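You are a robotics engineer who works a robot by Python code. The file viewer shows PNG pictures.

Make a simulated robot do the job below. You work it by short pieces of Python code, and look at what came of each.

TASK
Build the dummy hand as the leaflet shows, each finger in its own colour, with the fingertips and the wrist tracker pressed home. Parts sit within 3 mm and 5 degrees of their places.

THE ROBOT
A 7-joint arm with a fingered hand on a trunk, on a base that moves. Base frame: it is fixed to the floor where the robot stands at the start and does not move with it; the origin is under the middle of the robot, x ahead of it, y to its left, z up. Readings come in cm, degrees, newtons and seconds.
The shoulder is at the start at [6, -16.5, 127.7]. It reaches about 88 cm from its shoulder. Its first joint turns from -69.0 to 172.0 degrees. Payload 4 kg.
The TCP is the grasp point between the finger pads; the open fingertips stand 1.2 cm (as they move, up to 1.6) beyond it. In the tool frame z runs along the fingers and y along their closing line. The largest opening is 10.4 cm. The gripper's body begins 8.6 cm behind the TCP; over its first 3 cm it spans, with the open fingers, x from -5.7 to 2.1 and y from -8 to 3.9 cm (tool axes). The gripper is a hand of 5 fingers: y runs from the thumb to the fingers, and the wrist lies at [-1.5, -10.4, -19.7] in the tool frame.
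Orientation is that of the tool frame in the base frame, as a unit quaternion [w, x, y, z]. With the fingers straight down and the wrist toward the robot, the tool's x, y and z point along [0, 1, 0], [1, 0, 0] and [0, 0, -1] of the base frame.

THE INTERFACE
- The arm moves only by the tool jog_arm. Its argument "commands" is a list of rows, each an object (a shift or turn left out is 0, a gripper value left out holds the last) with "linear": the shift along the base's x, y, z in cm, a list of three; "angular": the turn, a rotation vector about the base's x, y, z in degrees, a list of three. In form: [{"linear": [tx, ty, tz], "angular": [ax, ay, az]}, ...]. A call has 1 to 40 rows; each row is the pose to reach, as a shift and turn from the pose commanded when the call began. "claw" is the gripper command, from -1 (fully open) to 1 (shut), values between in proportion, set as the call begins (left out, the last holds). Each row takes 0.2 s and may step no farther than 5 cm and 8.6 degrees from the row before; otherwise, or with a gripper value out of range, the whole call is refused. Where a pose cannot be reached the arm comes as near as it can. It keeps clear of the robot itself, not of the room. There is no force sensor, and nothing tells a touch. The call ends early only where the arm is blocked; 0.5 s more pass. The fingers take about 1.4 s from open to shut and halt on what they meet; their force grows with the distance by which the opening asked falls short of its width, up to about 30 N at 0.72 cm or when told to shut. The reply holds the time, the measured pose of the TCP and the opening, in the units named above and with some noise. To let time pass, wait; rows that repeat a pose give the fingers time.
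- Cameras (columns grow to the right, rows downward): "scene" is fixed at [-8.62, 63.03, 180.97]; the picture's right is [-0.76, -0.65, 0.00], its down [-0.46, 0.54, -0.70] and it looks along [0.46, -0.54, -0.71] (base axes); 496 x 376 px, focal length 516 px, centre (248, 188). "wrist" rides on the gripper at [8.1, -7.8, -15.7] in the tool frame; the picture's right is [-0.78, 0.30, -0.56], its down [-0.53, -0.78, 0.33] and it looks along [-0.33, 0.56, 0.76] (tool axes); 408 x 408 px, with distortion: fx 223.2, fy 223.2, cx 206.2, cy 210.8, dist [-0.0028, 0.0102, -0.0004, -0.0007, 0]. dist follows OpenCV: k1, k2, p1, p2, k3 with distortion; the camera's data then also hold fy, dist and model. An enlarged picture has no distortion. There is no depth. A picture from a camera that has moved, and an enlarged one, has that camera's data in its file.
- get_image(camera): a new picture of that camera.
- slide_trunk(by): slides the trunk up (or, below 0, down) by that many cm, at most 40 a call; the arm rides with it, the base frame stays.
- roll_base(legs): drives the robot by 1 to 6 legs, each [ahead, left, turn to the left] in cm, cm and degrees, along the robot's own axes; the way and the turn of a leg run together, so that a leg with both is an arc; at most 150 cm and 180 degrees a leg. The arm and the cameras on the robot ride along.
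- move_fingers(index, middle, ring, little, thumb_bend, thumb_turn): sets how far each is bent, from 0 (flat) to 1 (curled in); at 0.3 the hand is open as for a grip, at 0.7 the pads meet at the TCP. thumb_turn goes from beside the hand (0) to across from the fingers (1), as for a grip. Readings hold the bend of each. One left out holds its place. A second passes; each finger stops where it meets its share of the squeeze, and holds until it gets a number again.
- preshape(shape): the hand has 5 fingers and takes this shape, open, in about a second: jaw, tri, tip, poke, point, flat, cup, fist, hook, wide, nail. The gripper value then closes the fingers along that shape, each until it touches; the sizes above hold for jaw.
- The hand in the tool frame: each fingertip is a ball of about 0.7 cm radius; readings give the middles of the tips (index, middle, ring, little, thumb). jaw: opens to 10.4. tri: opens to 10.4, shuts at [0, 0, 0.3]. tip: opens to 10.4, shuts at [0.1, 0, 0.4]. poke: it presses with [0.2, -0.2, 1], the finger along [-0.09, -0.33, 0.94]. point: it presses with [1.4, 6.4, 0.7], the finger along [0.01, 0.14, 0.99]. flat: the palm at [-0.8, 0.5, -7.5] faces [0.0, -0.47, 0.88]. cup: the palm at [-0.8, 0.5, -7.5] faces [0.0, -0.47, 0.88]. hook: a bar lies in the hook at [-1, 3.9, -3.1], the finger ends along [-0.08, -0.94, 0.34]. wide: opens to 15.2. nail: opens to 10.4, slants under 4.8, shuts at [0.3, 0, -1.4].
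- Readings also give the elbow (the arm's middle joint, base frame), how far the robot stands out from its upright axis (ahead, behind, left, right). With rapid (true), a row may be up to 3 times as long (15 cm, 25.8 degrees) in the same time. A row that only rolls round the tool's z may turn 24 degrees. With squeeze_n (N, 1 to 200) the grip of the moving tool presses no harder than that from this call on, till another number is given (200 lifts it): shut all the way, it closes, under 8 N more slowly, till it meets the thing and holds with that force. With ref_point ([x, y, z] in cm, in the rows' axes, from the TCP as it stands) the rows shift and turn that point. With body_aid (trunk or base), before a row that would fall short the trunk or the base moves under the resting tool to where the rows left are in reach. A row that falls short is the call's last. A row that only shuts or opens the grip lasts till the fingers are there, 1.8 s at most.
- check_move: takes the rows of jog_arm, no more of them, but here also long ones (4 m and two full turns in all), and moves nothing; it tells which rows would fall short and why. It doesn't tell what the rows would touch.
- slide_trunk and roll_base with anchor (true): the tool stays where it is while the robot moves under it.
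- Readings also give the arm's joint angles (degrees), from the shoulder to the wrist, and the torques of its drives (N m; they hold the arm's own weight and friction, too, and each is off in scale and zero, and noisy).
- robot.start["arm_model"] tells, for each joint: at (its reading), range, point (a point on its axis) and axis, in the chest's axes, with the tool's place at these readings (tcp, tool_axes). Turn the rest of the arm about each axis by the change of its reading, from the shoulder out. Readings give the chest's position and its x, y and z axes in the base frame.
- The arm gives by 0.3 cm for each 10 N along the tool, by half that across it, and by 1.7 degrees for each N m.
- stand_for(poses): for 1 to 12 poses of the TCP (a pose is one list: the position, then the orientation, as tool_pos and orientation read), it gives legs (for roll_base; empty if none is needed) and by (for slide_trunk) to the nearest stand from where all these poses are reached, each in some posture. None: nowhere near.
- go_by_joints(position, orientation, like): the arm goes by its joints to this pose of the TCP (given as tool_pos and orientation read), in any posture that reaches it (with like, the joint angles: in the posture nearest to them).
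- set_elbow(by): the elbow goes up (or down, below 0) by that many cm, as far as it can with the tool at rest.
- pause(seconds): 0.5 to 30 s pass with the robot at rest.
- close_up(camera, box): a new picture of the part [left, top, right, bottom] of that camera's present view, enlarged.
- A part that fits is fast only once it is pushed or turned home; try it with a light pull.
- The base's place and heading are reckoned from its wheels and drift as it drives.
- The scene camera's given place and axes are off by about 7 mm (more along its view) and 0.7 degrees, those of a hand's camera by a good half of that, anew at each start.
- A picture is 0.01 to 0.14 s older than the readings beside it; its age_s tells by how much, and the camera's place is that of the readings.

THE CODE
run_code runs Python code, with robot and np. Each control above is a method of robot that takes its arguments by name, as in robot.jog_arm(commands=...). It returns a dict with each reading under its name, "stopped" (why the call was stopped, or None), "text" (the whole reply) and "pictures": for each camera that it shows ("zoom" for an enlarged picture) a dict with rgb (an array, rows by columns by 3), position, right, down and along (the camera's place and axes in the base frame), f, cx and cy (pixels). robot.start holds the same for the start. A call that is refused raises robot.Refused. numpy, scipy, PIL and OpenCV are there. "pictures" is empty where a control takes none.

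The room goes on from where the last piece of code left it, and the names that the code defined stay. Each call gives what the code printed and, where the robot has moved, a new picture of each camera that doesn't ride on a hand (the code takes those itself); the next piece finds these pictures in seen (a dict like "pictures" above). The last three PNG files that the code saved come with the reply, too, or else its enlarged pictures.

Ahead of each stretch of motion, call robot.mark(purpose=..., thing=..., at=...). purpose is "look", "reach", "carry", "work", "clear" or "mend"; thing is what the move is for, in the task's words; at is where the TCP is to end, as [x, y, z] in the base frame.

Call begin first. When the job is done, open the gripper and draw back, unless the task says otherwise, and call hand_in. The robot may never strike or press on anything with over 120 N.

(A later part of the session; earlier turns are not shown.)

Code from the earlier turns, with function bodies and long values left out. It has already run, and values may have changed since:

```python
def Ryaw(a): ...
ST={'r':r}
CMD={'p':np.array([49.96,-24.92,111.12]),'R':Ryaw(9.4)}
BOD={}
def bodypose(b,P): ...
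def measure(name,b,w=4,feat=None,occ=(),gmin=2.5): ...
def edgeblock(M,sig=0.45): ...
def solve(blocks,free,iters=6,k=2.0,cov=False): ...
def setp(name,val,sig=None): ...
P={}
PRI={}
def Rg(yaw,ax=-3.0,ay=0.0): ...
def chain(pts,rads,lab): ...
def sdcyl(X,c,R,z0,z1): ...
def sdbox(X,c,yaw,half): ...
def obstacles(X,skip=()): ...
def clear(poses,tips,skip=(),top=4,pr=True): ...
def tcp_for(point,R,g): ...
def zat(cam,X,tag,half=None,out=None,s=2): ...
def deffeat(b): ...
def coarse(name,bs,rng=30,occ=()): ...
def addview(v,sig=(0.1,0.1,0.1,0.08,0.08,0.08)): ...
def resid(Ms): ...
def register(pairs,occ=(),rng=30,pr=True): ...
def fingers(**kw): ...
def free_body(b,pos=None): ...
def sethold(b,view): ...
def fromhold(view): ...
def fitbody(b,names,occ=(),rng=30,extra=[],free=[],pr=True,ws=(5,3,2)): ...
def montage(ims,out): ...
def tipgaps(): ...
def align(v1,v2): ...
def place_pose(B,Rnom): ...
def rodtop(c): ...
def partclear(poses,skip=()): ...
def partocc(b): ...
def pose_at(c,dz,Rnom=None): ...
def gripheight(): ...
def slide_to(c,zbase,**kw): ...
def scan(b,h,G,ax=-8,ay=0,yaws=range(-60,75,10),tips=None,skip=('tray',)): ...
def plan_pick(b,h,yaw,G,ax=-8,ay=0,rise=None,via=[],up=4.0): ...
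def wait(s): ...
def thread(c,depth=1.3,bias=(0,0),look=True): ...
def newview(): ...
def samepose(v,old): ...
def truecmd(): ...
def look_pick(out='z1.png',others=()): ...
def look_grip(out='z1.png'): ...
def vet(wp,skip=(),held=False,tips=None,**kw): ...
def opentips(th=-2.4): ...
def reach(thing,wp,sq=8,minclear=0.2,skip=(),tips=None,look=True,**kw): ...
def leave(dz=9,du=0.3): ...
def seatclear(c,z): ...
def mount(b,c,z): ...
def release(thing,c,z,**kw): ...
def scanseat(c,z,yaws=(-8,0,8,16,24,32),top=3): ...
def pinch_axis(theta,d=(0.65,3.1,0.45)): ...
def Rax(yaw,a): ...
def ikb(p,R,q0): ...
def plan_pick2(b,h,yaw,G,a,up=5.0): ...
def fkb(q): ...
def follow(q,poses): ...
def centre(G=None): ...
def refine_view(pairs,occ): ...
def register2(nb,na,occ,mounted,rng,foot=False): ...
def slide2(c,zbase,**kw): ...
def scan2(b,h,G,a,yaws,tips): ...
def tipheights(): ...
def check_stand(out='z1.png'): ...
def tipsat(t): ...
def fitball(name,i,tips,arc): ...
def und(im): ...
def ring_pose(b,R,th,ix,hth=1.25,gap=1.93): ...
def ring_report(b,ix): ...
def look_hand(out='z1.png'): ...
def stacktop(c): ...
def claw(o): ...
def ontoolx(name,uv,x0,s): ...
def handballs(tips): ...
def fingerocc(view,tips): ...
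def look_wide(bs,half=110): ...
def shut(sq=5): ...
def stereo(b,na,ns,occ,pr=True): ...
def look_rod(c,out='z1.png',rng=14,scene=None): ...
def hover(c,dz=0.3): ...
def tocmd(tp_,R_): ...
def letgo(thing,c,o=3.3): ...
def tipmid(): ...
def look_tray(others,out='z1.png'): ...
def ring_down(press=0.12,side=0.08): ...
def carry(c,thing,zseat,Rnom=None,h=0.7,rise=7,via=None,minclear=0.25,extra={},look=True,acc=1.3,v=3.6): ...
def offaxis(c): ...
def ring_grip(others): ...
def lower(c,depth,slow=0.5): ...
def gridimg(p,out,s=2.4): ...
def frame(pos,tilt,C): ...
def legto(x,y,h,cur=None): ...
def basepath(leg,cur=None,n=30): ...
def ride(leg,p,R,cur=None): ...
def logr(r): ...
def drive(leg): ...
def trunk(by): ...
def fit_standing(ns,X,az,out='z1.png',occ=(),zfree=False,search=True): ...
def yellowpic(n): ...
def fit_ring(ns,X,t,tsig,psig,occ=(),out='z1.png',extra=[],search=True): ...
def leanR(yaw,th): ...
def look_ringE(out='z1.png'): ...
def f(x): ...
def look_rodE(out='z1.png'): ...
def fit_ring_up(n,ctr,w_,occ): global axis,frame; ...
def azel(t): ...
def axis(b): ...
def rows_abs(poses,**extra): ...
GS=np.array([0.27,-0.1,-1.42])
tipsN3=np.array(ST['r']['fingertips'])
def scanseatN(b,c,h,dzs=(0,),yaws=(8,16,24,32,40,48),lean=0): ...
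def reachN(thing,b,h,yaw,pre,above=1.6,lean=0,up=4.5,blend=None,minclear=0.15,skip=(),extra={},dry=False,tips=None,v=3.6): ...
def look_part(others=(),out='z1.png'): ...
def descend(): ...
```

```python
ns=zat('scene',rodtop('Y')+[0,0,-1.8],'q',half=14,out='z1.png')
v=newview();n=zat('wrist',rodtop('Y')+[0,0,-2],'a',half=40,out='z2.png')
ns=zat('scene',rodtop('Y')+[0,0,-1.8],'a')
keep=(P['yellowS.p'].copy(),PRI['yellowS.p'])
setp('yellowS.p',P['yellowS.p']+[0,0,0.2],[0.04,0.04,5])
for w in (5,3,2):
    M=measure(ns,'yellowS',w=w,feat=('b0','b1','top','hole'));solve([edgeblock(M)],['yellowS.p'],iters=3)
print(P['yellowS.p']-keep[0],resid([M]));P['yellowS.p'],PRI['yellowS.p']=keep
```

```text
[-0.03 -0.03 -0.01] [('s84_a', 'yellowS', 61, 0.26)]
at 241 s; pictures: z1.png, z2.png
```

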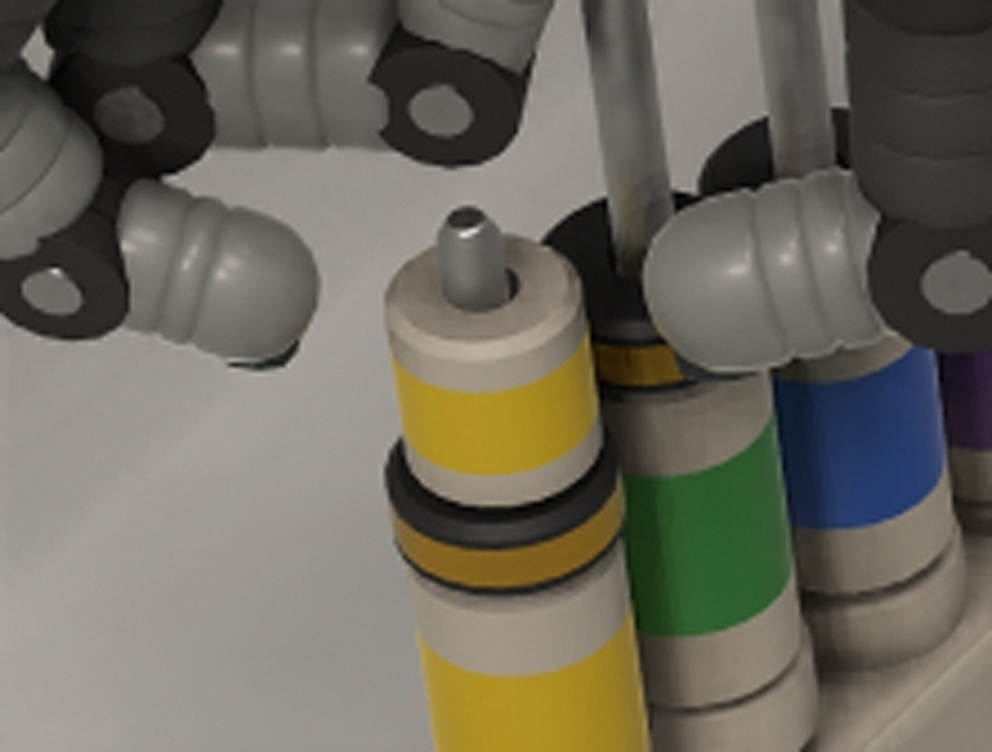

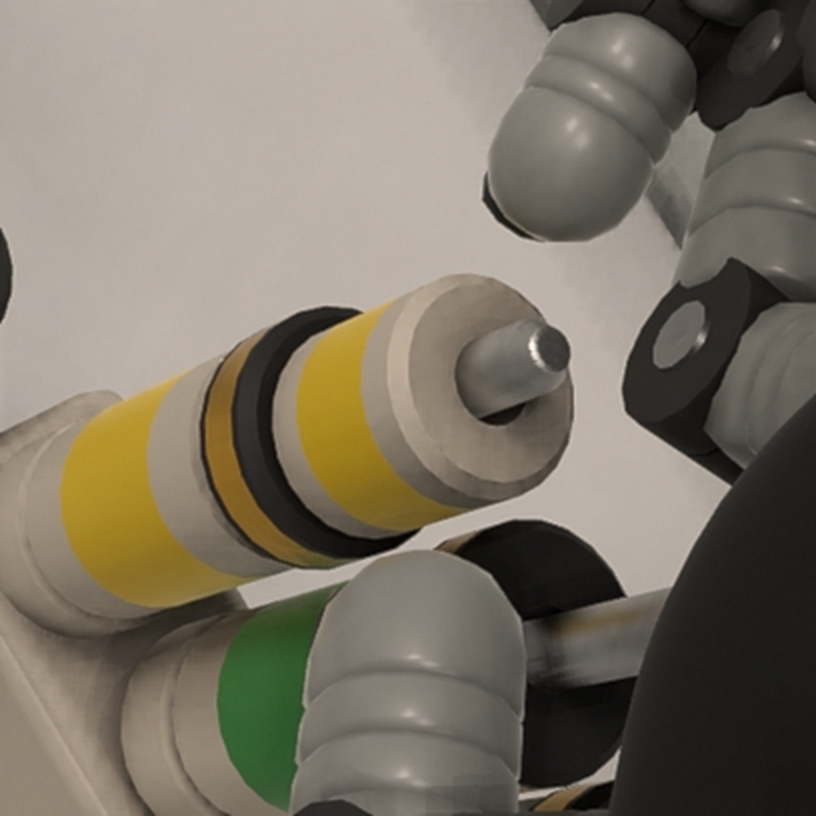

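```python
OFFP=np.array([-0.33,-0.1,0.12])
c0=CMD['p'].copy()
pre=[(c0+[0,0,5.5],None),(c0+[-7,-4,4.5],Ryaw(25))]
robot.mark(purpose='clear',thing='yellow short segment',at=[float(x) for x in pre[0][0]])
reachN('green short segment','greenS',1.75,-15,pre,above=0,up=5.5,skip=('tray',),blend=[2.5,4,3.5])
OFF=OFFP.copy();look_part(['redT','greenT','purpleS'])
```

```text
clear [('greenS', (0.33, 'middle')), ('rodG', (0.43, 'ring')), ('peg', (0.61, 'index')), ('yellowS', (0.62, 'thumb')), ('rodY', (0.69, 'middle'))]
16 every row is in reach
t 244.2 rows 16 pos [57.11, -23.38, 77.38] err [-0.32  0.16  0.07] rerr [ 0.17 -0.59  0.05] q [-16.1, 26.4, 20.9, 98.8, 22.1, -54.4, 12.9] trunk [-77.1, 13.9] 
   tips [[0.21, 2.19, -1.4], [-0.9, -0.42, -4.74], [-2.59, -0.77, -5.62], [-3.61, -0.71, -6.24], [0.11, -2.29, -1.51]] [0.7, 0.93, 0.95, 0.96, 0.5, 1.0]
[('greenS', 87, 0.27), ('greenT', 5, 0.12), ('purpleS', 7, 0.23)]
to go [-0.01 -0.12 -0.14] in tool [ 0.15 -0.08 -1.28] true-cmd [-0.3   0.02  0.26]
at 244 s; pictures: scene, z1.png
```

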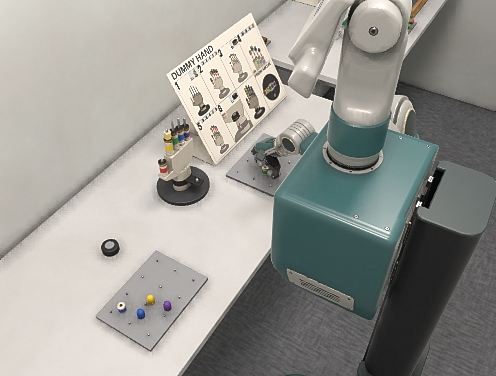

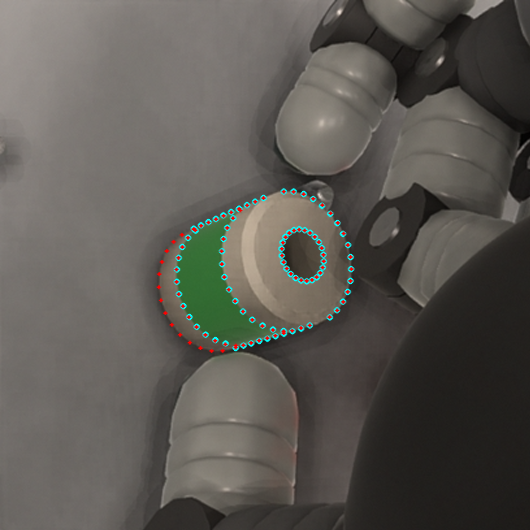

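```python
shut(6);look_grip('z2.png')
def gripok(hmin=0.8):
    b,p,ax=ST['hold'];t=np.array(ST['r']['fingertips']);H=P[BOD[b]['dims']][1]
    hs=[(t[i]-p)@ax for i in (0,4)];c=p+ax*np.mean(hs)
    assert 1.0<ST['r']['opening']<1.9 and ax[2]<-0.98 and abs(c[0]-tipmid()[0])<0.25 and hmin<np.mean(hs)<H-0.3,(hs,c)
gripok()
OFF=np.array([-0.37,-0.2,0.08])
carry('G','green short segment',stacktop('G')+0.3,Rnom=Ryaw(8),h=0.7,rise=6,acc=1.0)
```

```text
t 245.5 open 1.31 [[0.23, 1.33, -1.43], [-0.87, -0.4, -4.89], [-2.44, -0.66, -5.64], [-3.63, -0.79, -6.29], [0.3, -1.65, -1.55]] None
greenS [ 56.97 -23.29  77.18] tilt [ 1.53 -0.42] sd [0.01 0.01 0.02] [0.15 0.14] [('w86_a', 'greenS', 72, 0.19)]
moved [-0.11  0.06  0.08]
in tool: base [ 0.17 -0.22  0.39] axis [0.006, 0.039, -0.999]
  finger 0 height 1.88 radial 1.47  finger 1 height 5.26 radial 1.15  finger 4 height 1.88 radial 1.51
tool tilt [-2.24  0.36 -0.  ]
clear [('peg', (1.02, 'index')), ('redT', (1.07, 'ring')), ('rodG', (2.07, 'thumb')), ('rodB', (3.58, 'thumb')), ('rodY', (3.7, 'thumb'))]
part clear [('rodG', 0.34), ('peg', 1.25), ('rodB', 2.09)]
17 every row is in reach
at seat:clear [('rodG', (0.24, 'middle')), ('rodB', (0.98, 'middle')), ('yellowS', (1.28, 'thumb')), ('ringC', (1.44, 'thumb')), ('rodY', (1.66, 'thumb'))]
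t 249.4 rows 17 pos [72.23, -3.88, 101.63] err [-0.29  0.07 -0.15] rerr [ 0.48 -0.19 -0.29] q [28.3, 34.1, -6.7, 104.7, 30.8, -87.7, 15.7] trunk [-77.1, 13.9] 
   tips [[0.34, 1.38, -1.25], [-0.81, -0.17, -5.88], [-2.48, -0.43, -6.5], [-3.72, -0.55, -7.0], [0.26, -1.46, -1.45]] [0.74, 1.0, 1.0, 1.0, 0.5, 1.0]
v_w87 sd [0.03 0.02 0.03] n 63 worst [('w87_f', 'rodY', 9, 0.2), ('w87_f', 'rodG', 10, 0.18)]
wrist only [0.03 0.06 0.54] [('w87_a', 'greenS', 74, 0.16)]
stereo: shift [-0.06  0.05  0.11] gap 0.019 angle 16 [('s87_a', 'greenS', 67, 0.2)]
scene rods [(12, 0.11), (13, 0.13), (14, 0.13), (9, 0.21)] used
in tool: base [ 0.25 -0.2   0.4 ] axis [-0.004, 0.039, -0.999]
  finger 0 height 1.71 radial 1.51  finger 1 height 6.28 radial 1.06  finger 4 height 1.8 radial 1.33
true-cmd [-0.38 -0.19 -0.  ]  BASE-RODTOP [-0.    0.1   0.61] tilt [-0.2  -1.05]
at 249 s; pictures: scene, z2.png, z1.png
```

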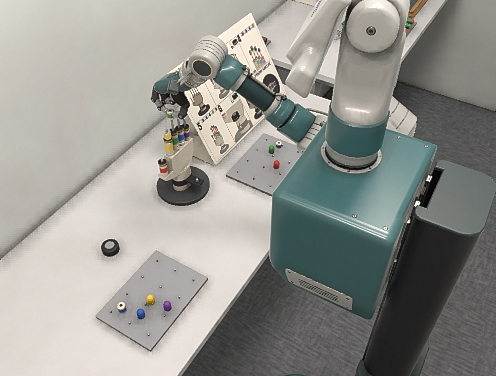

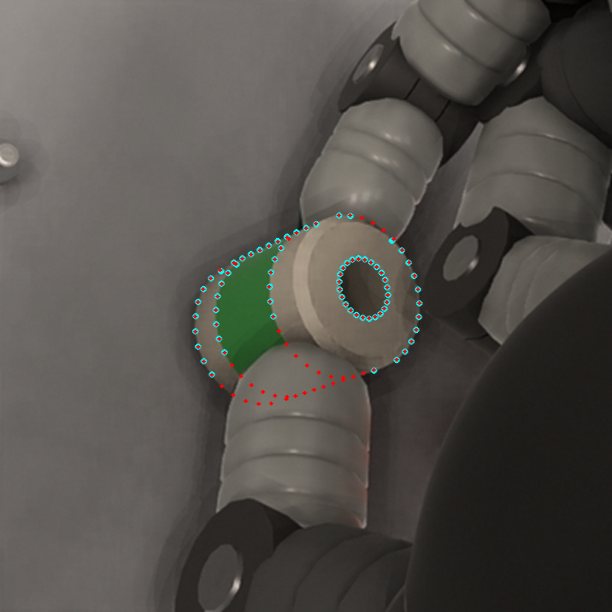

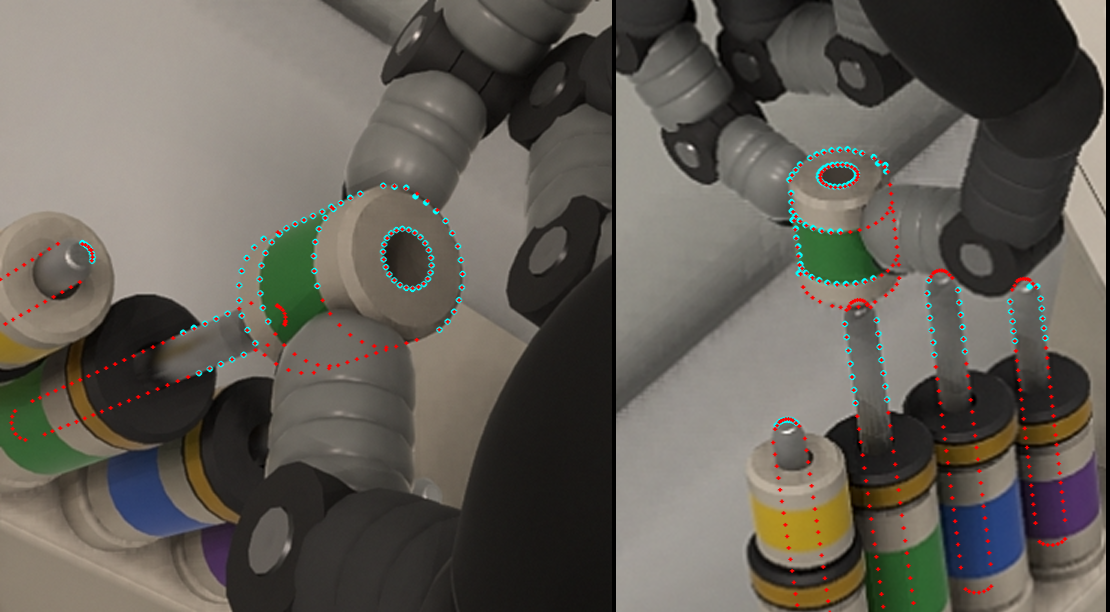

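```python
dep=rodtop('G')[2]-stacktop('G');print(dep)
lower('G',dep-0.4);look_rod('G')
```

```text
3.206046361693126
t 252.3 open 1.14 [0.34, 1.38, -1.25] [0.2, -1.51, -1.52]
v_w88 sd [0.03 0.02 0.03] n 42 worst [('w88_f', 'foot', 26, 0.11), ('w88_f', 'rodY', 8, 0.31)]
wrist only [-0.07  0.03 -2.86] [('w88_a', 'greenS', 71, 0.16)]
stereo: shift [-0.03  0.03  0.06] gap 0.006 angle 14 [('s88_a', 'greenS', 65, 0.13)]
scene rods [(6, 0.13), (8, 0.17)] used
in tool: base [ 0.23 -0.17  0.45] axis [-0.006, 0.037, -0.999]
  finger 0 height 1.75 radial 1.49  finger 1 height 6.33 radial 1.03  finger 4 height 1.92 radial 1.41
true-cmd [-0.4  -0.17  0.05]  BASE-RODTOP [-0.08  0.04 -2.83] tilt [-0.13 -0.03]
at 252 s; pictures: scene, z1.png
```

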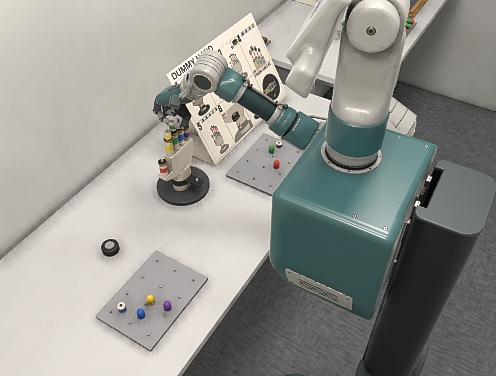

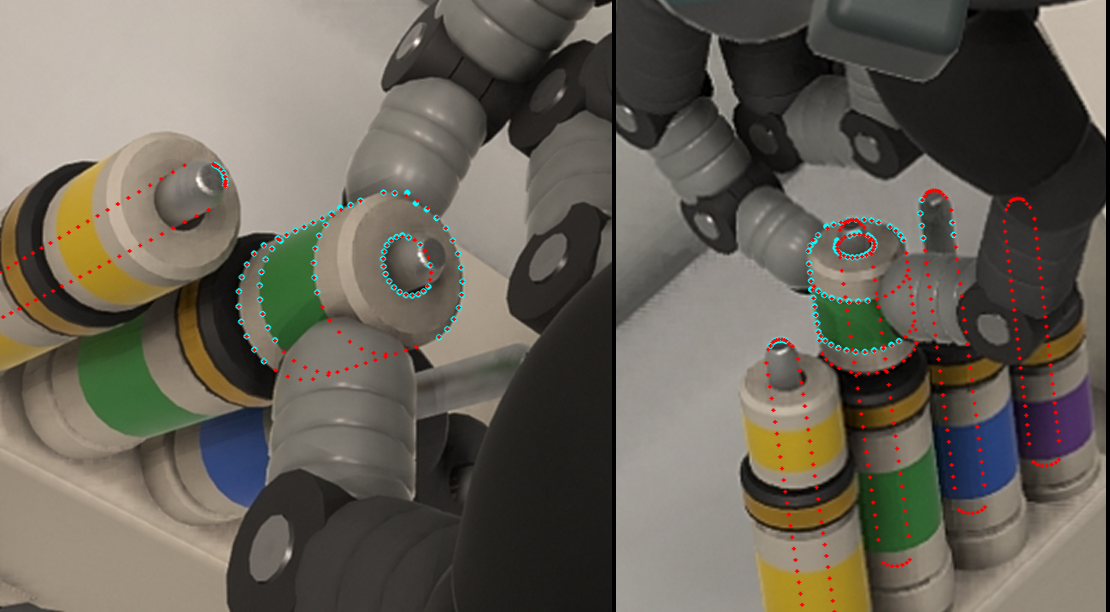

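```python
letgo('green short segment','G',o=3.0)
scan('blueS',1.6,GS,ax=0,yaws=range(-10,55,10),tips=tipsN3,skip=('tray',))
scanseatN('blueS','B',1.6,dzs=(0.3,),yaws=(0,8,16,24))
check_stand()
```

```text
t 253.8 open 3.0 [[0.13, 2.19, -1.48], [-0.89, -0.47, -4.76], [-2.48, -0.64, -5.76], [-3.57, -0.88, -6.29], [0.23, -2.27, -1.51]]
-10 [('blueT', (0.44, 'thumb')), ('peg', (0.72, 'thumb')), ('yellowT', (2.19, 'little'))]
0 [('blueT', (-0.33, 'thumb')), ('peg', (1.0, 'thumb')), ('yellowT', (2.55, 'little'))]
10 [('blueT', (-1.1, 'thumb')), ('peg', (1.13, 'index')), ('yellowT', (2.84, 'thumb'))]
20 [('blueT', (-1.22, 'thumb')), ('peg', (0.8, 'index')), ('yellowT', (2.07, 'thumb'))]
30 [('blueT', (-0.95, 'thumb')), ('peg', (0.51, 'index')), ('yellowT', (1.33, 'thumb'))]
40 [('blueT', (-0.18, 'thumb')), ('peg', (0.32, 'index')), ('yellowT', (0.7, 'thumb'))]
50 [('peg', (0.28, 'index')), ('yellowT', (0.29, 'thumb')), ('blueT', (0.58, 'thumb'))]
0.3 0 [('rodB', (0.29, 'middle')), ('greenS', (0.95, 'thumb'))] open [('rodB', (0.29, 'middle')), ('greenS', (1.41, 'thumb'))]
0.3 8 [('rodB', (0.29, 'middle')), ('greenS', (1.12, 'index'))] open [('rodB', (0.29, 'middle')), ('ringA', (1.51, 'thumb'))]
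0.3 16 [('rodB', (0.29, 'middle')), ('greenS', (0.95, 'index'))] open [('rodB', (0.29, 'middle')), ('ringA', (1.51, 'thumb'))]
0.3 24 [('rodB', (0.29, 'middle')), ('greenS', (0.77, 'index'))] open [('rodB', (0.29, 'middle')), ('greenS', (1.36, 'index'))]
[('rodP', 14, 0.92), ('rodB', 23, 0.08), ('rodG', 7, 0.05), ('rodY', 8, 0.04), ('greenL', 28, 0.18), ('purpleL', 27, 0.54), ('blueL', 28, 0.14), ('yellowL', 48, 0.21), ('greenS', 43, 1.23), ('ringA', 16, 0.64), ('ringB', 11, 0.96), ('ringC', 21, 0.32), ('ringD', 34, 0.16), ('ringE', 34, 0.28), ('yellowS', 48, 0.25), ('redL', 48, 0.29)]
at 254 s; pictures: scene, z1.png
```

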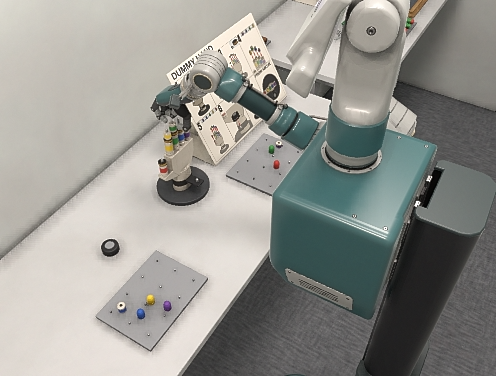

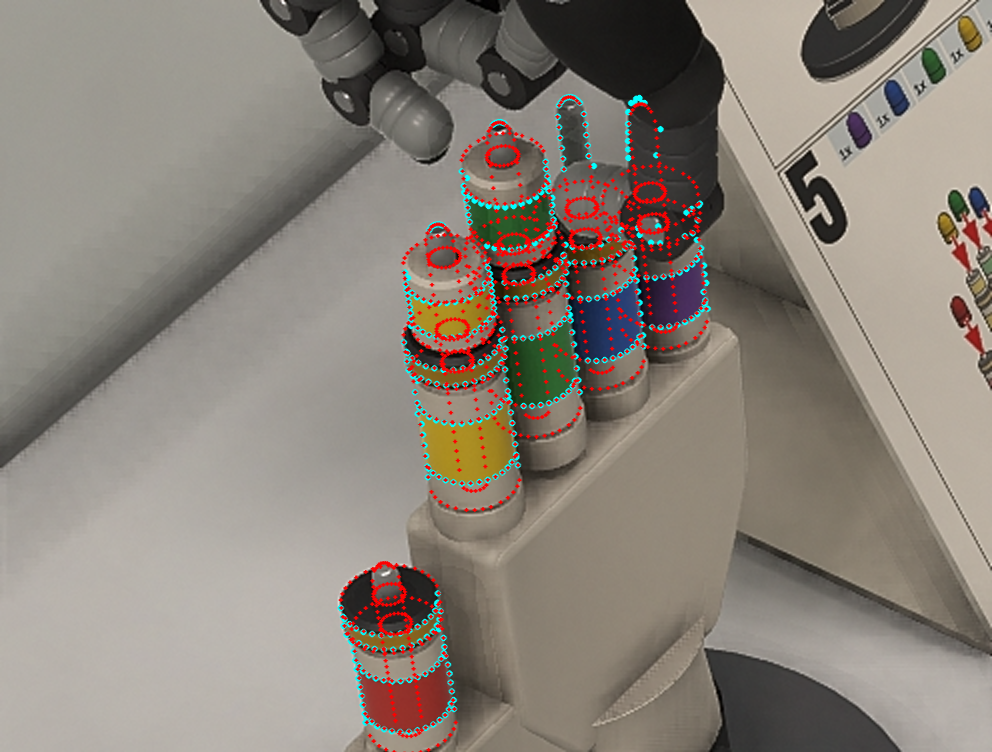

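```python
scan('blueS',1.6,GS,ax=0,yaws=[-30,-25,-20,-15,55,60,70,80],tips=tipsN3,skip=('tray',))
OFFP=np.array([-0.28,-0.35,0.15]);c0=CMD['p'].copy()
pre=[(c0+[0,0,4.5],None),(c0+[-4,7,3.5],Ryaw(2))]
reachN('blue short segment','blueS',1.6,-20,pre,above=0,up=5.5,skip=('tray',),blend=[2.2,4,3.5],dry=True)
print(ikb(ST['pick']['tp'],ST['pick']['R'],[13,12,-43,111,-12,-90,52]))
```

```text
-30 [('peg', (0.71, 'thumb')), ('blueT', (1.66, 'ring')), ('yellowT', (1.94, 'little'))]
-25 [('peg', (0.66, 'thumb')), ('blueT', (1.5, 'thumb')), ('yellowT', (1.98, 'little'))]
-20 [('peg', (0.64, 'thumb')), ('blueT', (1.16, 'thumb')), ('yellowT', (2.0, 'little'))]
-15 [('peg', (0.66, 'thumb')), ('blueT', (0.82, 'thumb')), ('yellowT', (2.07, 'little'))]
55 [('yellowT', (0.22, 'thumb')), ('peg', (0.28, 'index')), ('blueT', (0.94, 'thumb'))]
60 [('yellowT', (0.25, 'thumb')), ('peg', (0.29, 'index')), ('blueT', (1.29, 'thumb'))]
70 [('peg', (0.42, 'index')), ('yellowT', (0.6, 'thumb')), ('blueT', (1.91, 'thumb'))]
80 [('peg', (0.68, 'index')), ('yellowT', (1.2, 'thumb')), ('blueT', (2.43, 'thumb'))]
clear [('blueS', (0.24, 'middle')), ('greenS', (0.54, 'thumb')), ('peg', (0.57, 'thumb')), ('rodG', (0.58, 'middle')), ('blueT', (1.29, 'thumb'))]
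19 every row is in reach
(array([ 26.42,  -1.93, -63.57,  78.64, -14.43, -93.26,  90.24]), np.float64(0.00031178871077115424))
at 254 s; pictures: scene
```

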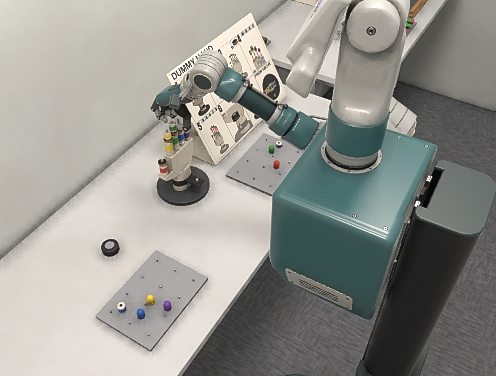

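```python
robot.mark(purpose='clear',thing='green short segment',at=[float(x) for x in pre[0][0]])
reachN('blue short segment','blueS',1.6,-18,pre,above=0,up=5.5,skip=('tray',),blend=[2.2,4,3.5])
OFF=OFFP.copy();look_part([])
```

```text
clear [('blueS', (0.24, 'middle')), ('greenS', (0.54, 'thumb')), ('peg', (0.57, 'thumb')), ('rodG', (0.58, 'middle')), ('blueT', (1.15, 'thumb'))]
19 every row is in reach
t 258.3 rows 19 pos [54.41, 32.75, 77.12] err [-0.24  0.24 -0.01] rerr [ 0.15 -0.6   0.02] q [28.7, -1.3, -67.4, 78.1, -11.6, -92.4, 92.0] trunk [-77.1, 13.9] 
   tips [[0.13, 2.19, -1.48], [-0.89, -0.4, -4.61], [-2.49, -0.67, -5.51], [-3.65, -0.8, -6.29], [0.23, -2.27, -1.51]] [0.7, 0.93, 0.95, 0.96, 0.5, 1.0]
[('blueS', 87, 0.29)]
to go [-0.15 -0.04 -0.01] in tool [ 0.19 -0.23 -1.41] true-cmd [-0.12 -0.31  0.16]
at 258 s; pictures: scene, z1.png
```

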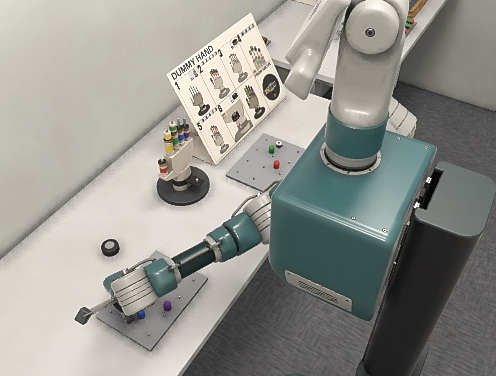

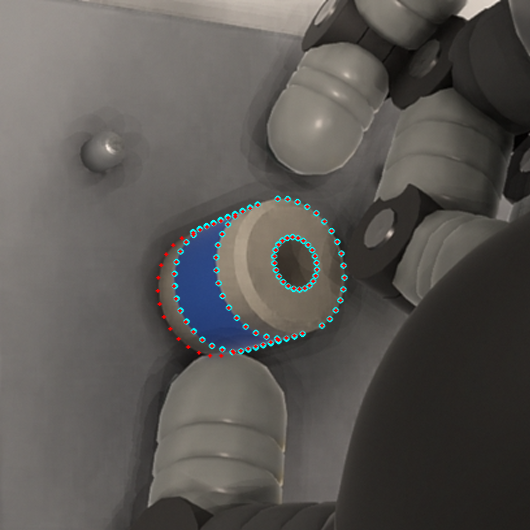

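```python
shut(6);look_grip('z2.png');gripok()
OFF=np.array([-0.39,-0.2,0.04])
tp,Rp=place_pose(rodtop('B')+[0,0,0.7],Ryaw(8))
carry('B','blue short segment',stacktop('B')+0.3,Rnom=Ryaw(8),h=0.7,rise=6,acc=1.0,via=[(tp-OFF+[-6,3,2.0],Rp)])
```

```text
t 259.7 open 1.28 [[0.46, 1.37, -1.34], [-0.91, -0.44, -5.17], [-2.52, -0.67, -5.8], [-3.58, -0.77, -6.59], [0.34, -1.42, -1.46]] None
blueS [54.48 32.48 77.16] tilt [-0.55 -0.3 ] sd [0.01 0.01 0.02] [0.15 0.15] [('w90_a', 'blueS', 73, 0.17)]
moved [0.12 0.03 0.06]
in tool: base [ 0.25 -0.14  0.13] axis [-0.002, -0.002, -1.0]
  finger 0 height 1.47 radial 1.53  finger 1 height 5.3 radial 1.18  finger 4 height 1.59 radial 1.28
tool tilt [ 0.1  -0.11  0.  ]
clear [('peg', (0.94, 'thumb')), ('blueT', (1.05, 'thumb')), ('rodB', (1.72, 'thumb')), ('rodG', (1.94, 'thumb')), ('greenS', (2.01, 'thumb'))]
part clear [('rodB', 0.34), ('greenS', 0.98), ('rodG', 1.22)]
21 every row is in reach
at seat:clear [('rodB', (0.21, 'thumb')), ('greenS', (0.94, 'thumb')), ('ringA', (1.12, 'thumb')), ('ringC', (1.21, 'thumb')), ('rodG', (1.55, 'thumb'))]
t 264.4 rows 21 pos [72.5, -6.39, 100.67] err [-0.32 -0.    0.01] rerr [ 0.15 -0.4  -0.3 ] q [37.6, 55.8, -31.2, 101.6, 46.7, -73.0, 30.4] trunk [-77.1, 13.9] 
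   tips [[0.44, 1.31, -1.32], [-0.75, -0.23, -5.73], [-2.49, -0.52, -6.5], [-3.68, -0.56, -6.95], [0.34, -1.42, -1.46]] [0.74, 1.0, 1.0, 1.0, 0.5, 1.0]
v_w91 sd [0.03 0.02 0.02] n 62 worst [('w91_f', 'foot', 25, 0.2), ('w91_f', 'rodB', 8, 0.28)]
wrist only [-0.01 -0.05  0.67] [('w91_a', 'blueS', 72, 0.15)]
stereo: shift [-0.03  0.02  0.04] gap 0.000 angle 17 [('s91_a', 'blueS', 63, 0.09)]
scene rods [(21, 0.11), (12, 0.11), (7, 0.04), (8, 0.15)] used
in tool: base [ 0.26 -0.15  0.2 ] axis [-0.007, 0.019, -1.0]
  finger 0 height 1.54 radial 1.44  finger 1 height 5.93 radial 0.98  finger 4 height 1.63 radial 1.31
true-cmd [-0.41 -0.24  0.11]  BASE-RODTOP [-0.03 -0.03  0.7 ] tilt [ 0.68 -0.31]
at 264 s; pictures: scene, z2.png, z1.png
```

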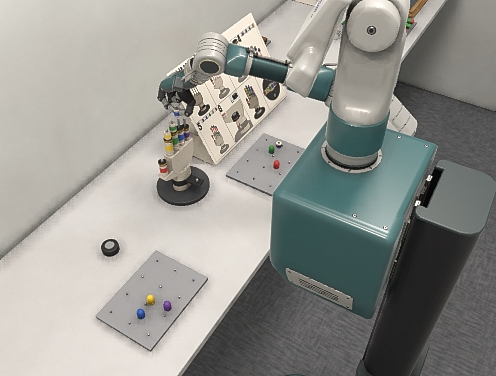

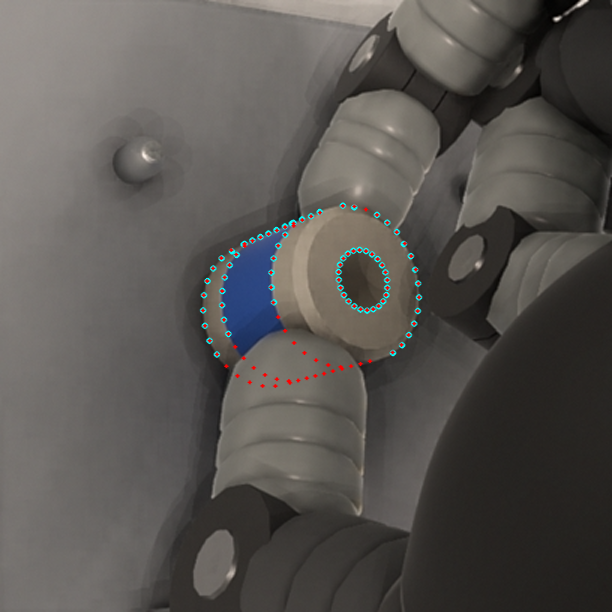

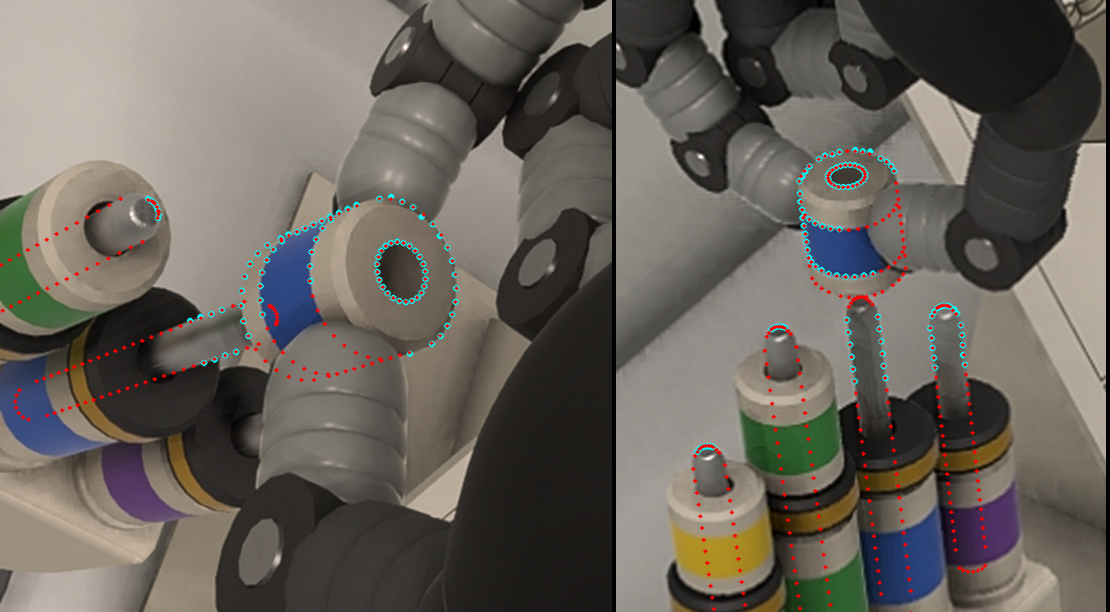

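```python
dep=rodtop('B')[2]-stacktop('B');print(dep)
lower('B',dep-0.45);look_rod('B')
assert offaxis('B')<0.16 and P['blueS.p'][2]<rodtop('B')[2]-dep+0.8
letgo('blue short segment','B',o=3.0)
scan('purpleS',1.08,GS,ax=0,yaws=range(-60,45,10),tips=tipsN3,skip=('tray',))
scanseatN('purpleS','P',1.08,dzs=(0.3,),yaws=(0,8,16))
```

```text
3.00996858587051
t 267.3 open 1.19 [0.44, 1.31, -1.32] [0.34, -1.42, -1.46]
v_w92 sd [0.02 0.02 0.01] n 61 worst [('w92_a', 'rodG', 9, 0.22), ('w92_a', 'rodY', 9, 0.19)]
wrist only [-0.1   0.08 -2.54] [('w92_a', 'blueS', 68, 0.22)]
stereo: shift [ 0.02 -0.02 -0.03] gap 0.009 angle 15 [('s92_a', 'blueS', 63, 0.2)]
scene rods [(11, 0.21), (9, 0.21), (8, 0.19)] used
in tool: base [ 0.19 -0.12  0.24] axis [0.009, 0.018, -1.0]
  finger 0 height 1.59 radial 1.43  finger 1 height 5.96 radial 1.01  finger 4 height 1.68 radial 1.33
true-cmd [-0.43 -0.13  0.12]  BASE-RODTOP [-0.09  0.07 -2.56] tilt [-0.13  0.65]
t 268.8 open 3.0 [[0.28, 2.19, -1.36], [-0.83, -0.44, -4.79], [-2.45, -0.71, -5.66], [-3.61, -0.85, -6.41], [0.21, -2.3, -1.52]]
-60 [('greenT', (0.24, 'thumb')), ('peg', (0.68, 'thumb')), ('redT', (2.72, 'thumb'))]
-50 [('greenT', (0.72, 'thumb')), ('peg', (1.22, 'thumb')), ('redT', (2.84, 'thumb'))]
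-40 [('greenT', (1.14, 'thumb')), ('peg', (1.43, 'middle')), ('redT', (3.2, 'thumb'))]
-30 [('peg', (1.43, 'middle')), ('greenT', (1.53, 'thumb')), ('redT', (3.76, 'thumb'))]
-20 [('peg', (1.19, 'index')), ('greenT', (1.9, 'thumb')), ('redT', (4.45, 'thumb'))]
-10 [('peg', (0.86, 'index')), ('greenT', (2.25, 'thumb')), ('redT', (5.2, 'thumb'))]
0 [('peg', (0.76, 'index')), ('greenT', (2.57, 'index')), ('redT', (5.99, 'thumb'))]
10 [('peg', (0.75, 'thumb')), ('greenT', (2.21, 'index')), ('redT', (6.78, 'thumb'))]
20 [('peg', (0.59, 'thumb')), ('greenT', (1.82, 'index')), ('leaflet', (7.02, 'index'))]
30 [('peg', (0.46, 'thumb')), ('greenT', (1.42, 'index')), ('leaflet', (7.27, 'index'))]
40 [('peg', (0.36, 'thumb')), ('greenT', (0.99, 'index')), ('leaflet', (7.65, 'index'))]
0.3 0 [('rodP', (0.33, 'thumb')), ('ringB', (0.66, 'thumb'))] open [('rodP', (0.33, 'middle')), ('ringB', (1.08, 'thumb'))]
0.3 8 [('rodP', (0.33, 'thumb')), ('ringB', (0.66, 'thumb'))] open [('rodP', (0.33, 'middle')), ('ringB', (1.08, 'thumb'))]
0.3 16 [('rodP', (0.33, 'thumb')), ('ringB', (0.66, 'thumb'))] open [('rodP', (0.33, 'middle')), ('ringB', (1.08, 'thumb'))]
at 269 s; pictures: scene, z1.png
```

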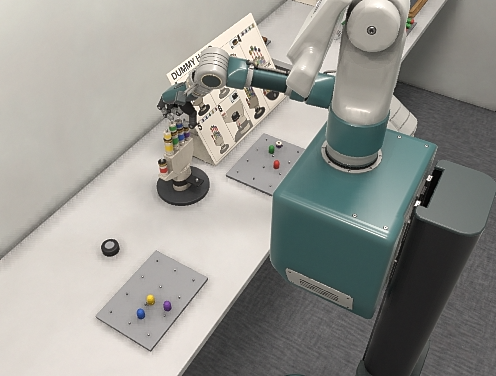

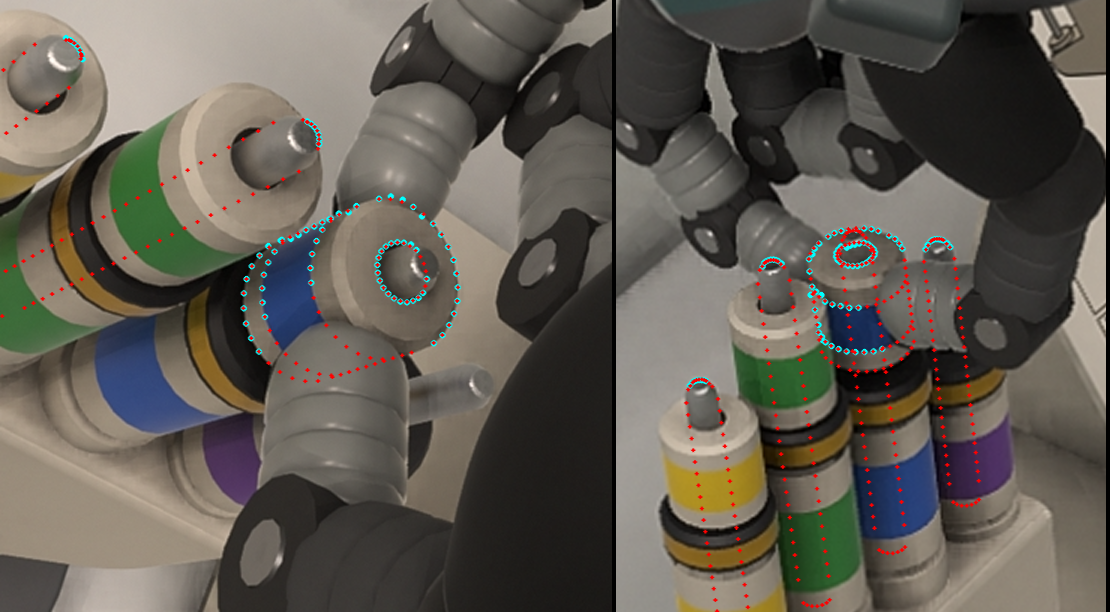

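```python
OFFP=np.array([-0.3,0.0,0.17]);c0=CMD['p'].copy()
pre=[(c0+[0,0,4.5],None),(c0+[-7,-4,3.5],Ryaw(0))]
robot.mark(purpose='clear',thing='blue short segment',at=[float(x) for x in pre[0][0]])
reachN('purple short segment','purpleS',1.15,-25,pre,above=0,up=5.5,skip=('tray',),blend=[2.2,4,3.5])
OFF=OFFP.copy();look_part(['greenT']);tipheights();check_stand('z2.png')
```

```text
clear [('purpleS', (0.45, 'middle')), ('rodB', (0.54, 'middle')), ('blueS', (0.59, 'thumb')), ('peg', (1.23, 'thumb')), ('greenS', (1.59, 'thumb'))]
17 every row is in reach
t 272.6 rows 17 pos [60.93, -35.21, 76.79] err [-0.34  0.15  0.13] rerr [-0.13 -0.22 -0.16] q [-3.5, 70.7, -29.3, 77.7, 32.6, -28.9, 65.0] trunk [-77.1, 13.9] 
   tips [[0.28, 2.19, -1.36], [-0.89, -0.42, -4.71], [-2.47, -0.72, -5.49], [-3.73, -0.85, -6.23], [0.21, -2.3, -1.52]] [0.7, 0.93, 0.95, 0.97, 0.5, 1.0]
[('purpleS', 88, 0.6), ('greenT', 46, 0.36)]
to go [ 0.01 -0.04  0.04] in tool [ 0.24 -0.07 -1.46] true-cmd [-0.31  0.03  0.13]
tip centres over tray [1.06, 4.4, 1.2]
[('rodP', 21, 0.12), ('rodB', 7, 0.03), ('rodG', 9, 0.12), ('rodY', 8, 0.06), ('greenL', 28, 0.21), ('purpleL', 28, 0.2), ('blueL', 28, 0.13), ('yellowL', 48, 0.22), ('greenS', 42, 0.18), ('ringA', 21, 0.19), ('ringB', 20, 0.31), ('ringC', 21, 0.15), ('ringD', 34, 0.14), ('ringE', 34, 0.24), ('yellowS', 48, 0.26), ('redL', 48, 0.2), ('blueS', 30, 1.32)]
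at 273 s; pictures: scene, z1.png, z2.png
```

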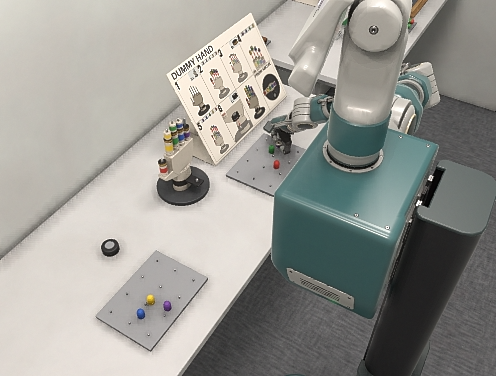

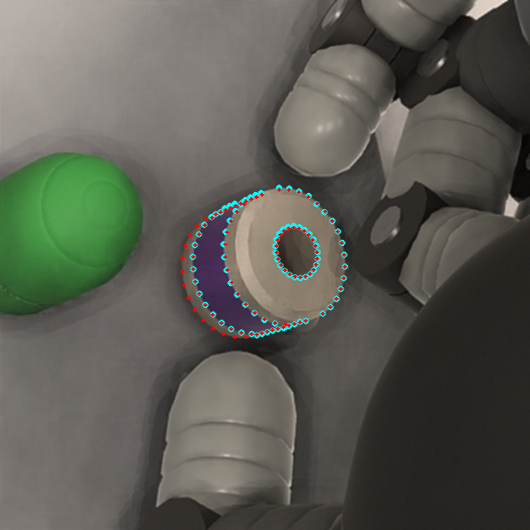

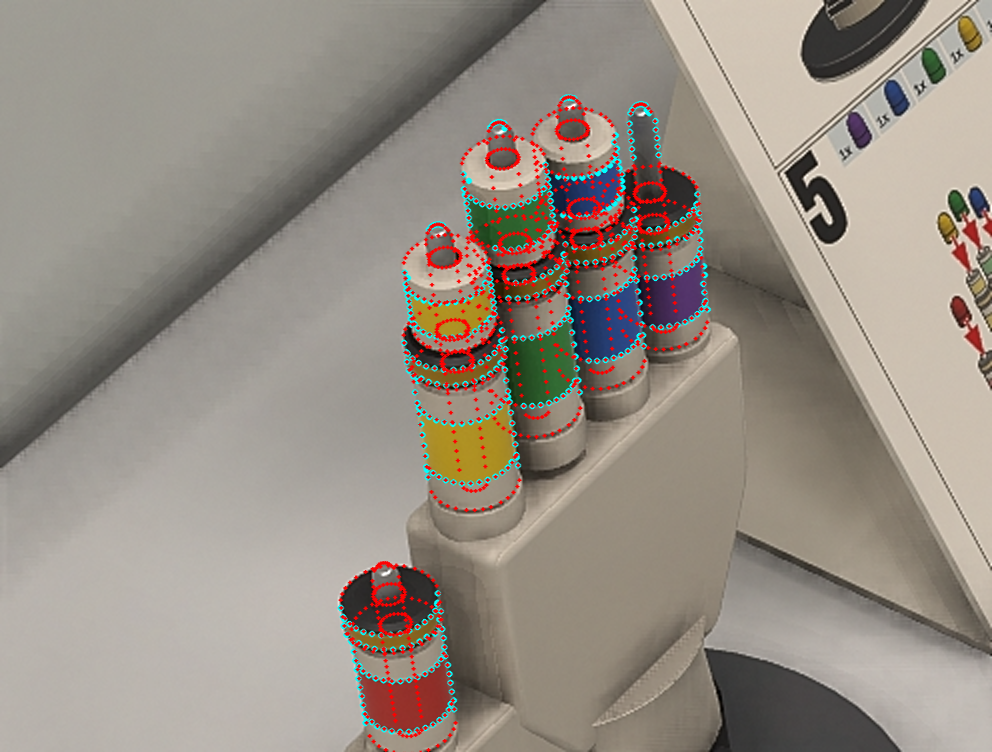

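```python
shut(6);look_grip('z2.png');gripok()
OFF=np.array([-0.39,-0.18,0.08])
tp,Rp=place_pose(rodtop('P')+[0,0,0.7],Ryaw(8))
carry('P','purple short segment',stacktop('P')+0.3,Rnom=Ryaw(8),h=0.7,rise=6,acc=1.0,via=[(tp-OFF+[-6,-3,1.5],Rp)])
```

```text
t 273.9 open 1.29 [[0.26, 1.26, -1.43], [-0.88, -0.43, -4.98], [-2.44, -0.64, -5.74], [-3.58, -0.83, -6.42], [0.29, -1.6, -1.54]] None
purpleS [ 60.89 -34.97  77.21] tilt [-0.38  1.13] sd [0.01 0.01 0.02] [0.23 0.2 ] [('w94_a', 'purpleS', 74, 0.33)]
moved [-0.11  0.1   0.11]
in tool: base [ 0.3  -0.22 -0.42] axis [0.012, -0.01, -1.0]
  finger 0 height 0.99 radial 1.49  finger 1 height 4.55 radial 1.24  finger 4 height 1.13 radial 1.37
tool tilt [ 0.55  0.72 -0.  ]
clear [('peg', (0.84, 'thumb')), ('blueS', (1.27, 'thumb')), ('rodP', (1.35, 'thumb')), ('greenT', (1.69, 'thumb')), ('rodB', (1.7, 'thumb'))]
part clear [('peg', -0.19), ('rodP', 0.34), ('blueS', 0.62)]
18 every row is in reach
at seat:clear [('rodP', (0.3, 'thumb')), ('ringB', (0.67, 'index')), ('ringA', (0.89, 'thumb')), ('blueS', (1.09, 'thumb')), ('blueL', (1.31, 'thumb'))]
t 277.9 rows 18 pos [72.93, -8.81, 98.15] err [-0.3  -0.01 -0.13] rerr [ 0.47 -0.24 -0.46] q [34.6, 57.5, -30.7, 97.9, 49.1, -67.6, 27.4] trunk [-77.1, 13.9] 
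   tips [[0.31, 1.39, -1.23], [-0.98, -0.33, -5.91], [-2.52, -0.47, -6.48], [-3.74, -0.63, -7.03], [0.29, -1.5, -1.52]] [0.73, 1.0, 1.0, 1.0, 0.5, 1.0]
v_w95 sd [0.02 0.01 0.01] n 75 worst [('w95_f', 'rodG', 9, 0.24), ('w95_a', 'rodG', 9, 0.24)]
wrist only [ 0.02 -0.05  0.52] [('w95_a', 'purpleS', 70, 0.32)]
stereo: shift [ 0.05 -0.04 -0.1 ] gap 0.001 angle 17 [('s95_a', 'purpleS', 61, 0.16)]
scene rods [(10, 0.12), (7, 0.03), (9, 0.12), (8, 0.12)] used
in tool: base [ 0.26 -0.12 -0.3 ] axis [0.008, 0.008, -1.0]
  finger 0 height 0.94 radial 1.51  finger 1 height 5.6 radial 1.31  finger 4 height 1.21 radial 1.39
true-cmd [-0.43 -0.24 -0.05]  BASE-RODTOP [ 0.06 -0.08  0.45] tilt [ 0.74 -0.41]
at 278 s; pictures: scene, z2.png, z1.png
```

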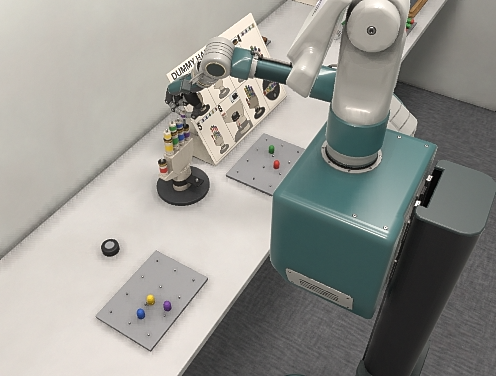

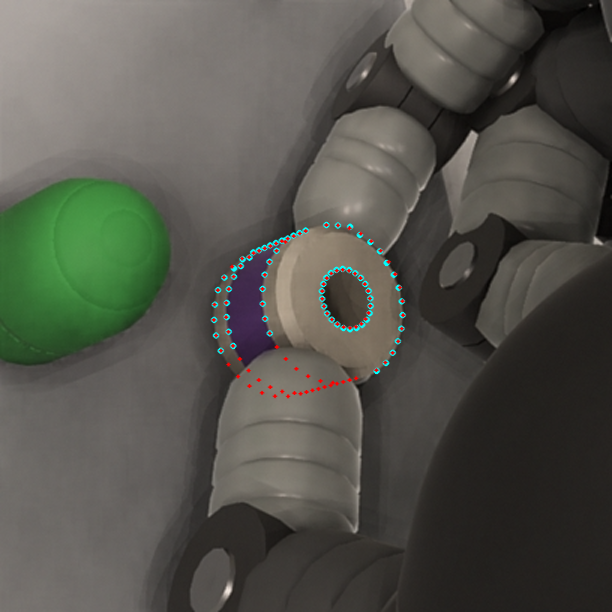

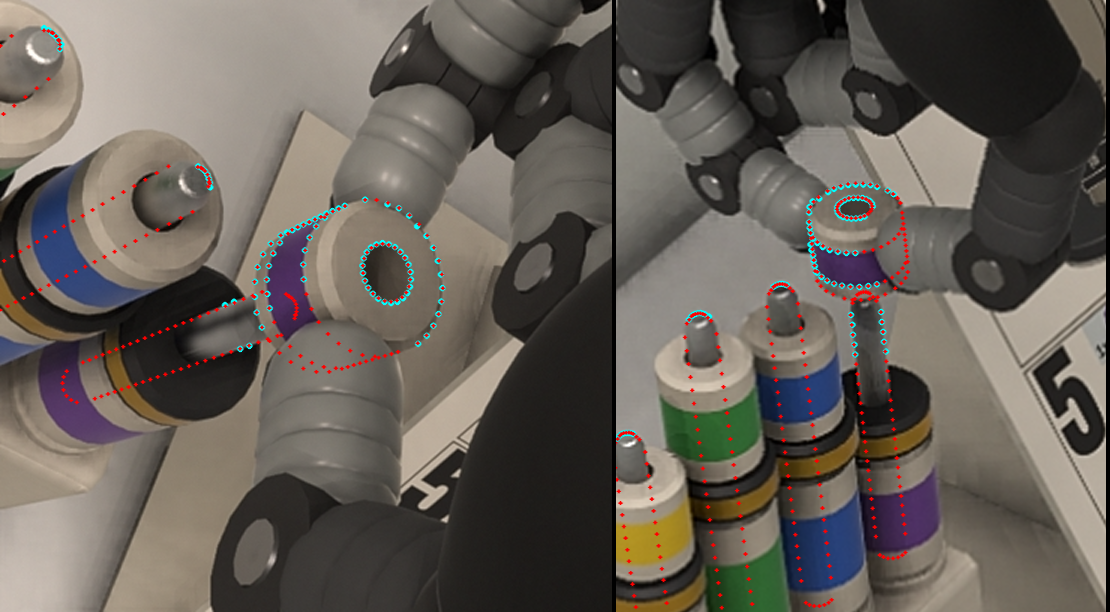

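```python
dep=rodtop('P')[2]-stacktop('P');print(dep)
b,p,ax=ST['hold'];ST['hold']=(b,p+0.04*np.array([0.42,-0.4,-0.81]),ax)
lower('P',dep-0.4);look_rod('P')
assert offaxis('P')<0.18 and P['purpleS.p'][2]<rodtop('P')[2]-dep+0.8
letgo('purple short segment','P',o=3.0);check_stand('z2.png')
```

```text
2.421425398266905
t 280.2 open 1.16 [0.31, 1.39, -1.23] [0.29, -1.5, -1.52]
v_w96 sd [0.02 0.01 0.01] n 64 worst [('w96_f', 'foot', 28, 0.22), ('w96_f', 'rodY', 9, 0.15)]
wrist only [-0.08  0.1  -1.89] [('w96_a', 'purpleS', 63, 0.24)]
stereo: shift [-0.02  0.04  0.06] gap 0.032 angle 16 [('s96_a', 'purpleS', 54, 0.19)]
scene rods [(8, 0.1), (9, 0.04), (8, 0.24)] used
in tool: base [ 0.27 -0.17 -0.34] axis [0.019, 0.026, -0.999]
  finger 0 height 0.93 radial 1.54  finger 1 height 5.54 radial 1.39  finger 4 height 1.14 radial 1.36
true-cmd [-0.38 -0.12  0.17]  BASE-RODTOP [-0.1   0.12 -1.85] tilt [0.96 0.57]
t 281.7 open 3.01 [[0.28, 2.19, -1.41], [-0.94, -0.4, -4.8], [-2.56, -0.56, -5.6], [-3.6, -0.78, -6.44], [0.12, -2.34, -1.43]]
[('rodP', 9, 0.1), ('rodB', 9, 0.08), ('rodG', 9, 0.11), ('rodY', 8, 0.04), ('greenL', 28, 0.23), ('purpleL', 28, 0.19), ('blueL', 28, 0.15), ('yellowL', 48, 0.38), ('greenS', 42, 0.27), ('purpleS', 29, 0.54), ('ringA', 21, 0.21), ('ringB', 20, 0.15), ('ringC', 21, 0.17), ('ringD', 34, 0.4), ('ringE', 34, 0.52), ('yellowS', 48, 0.46), ('redL', 48, 0.46), ('blueS', 30, 0.26)]
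at 282 s; pictures: scene, z1.png, z2.png
```

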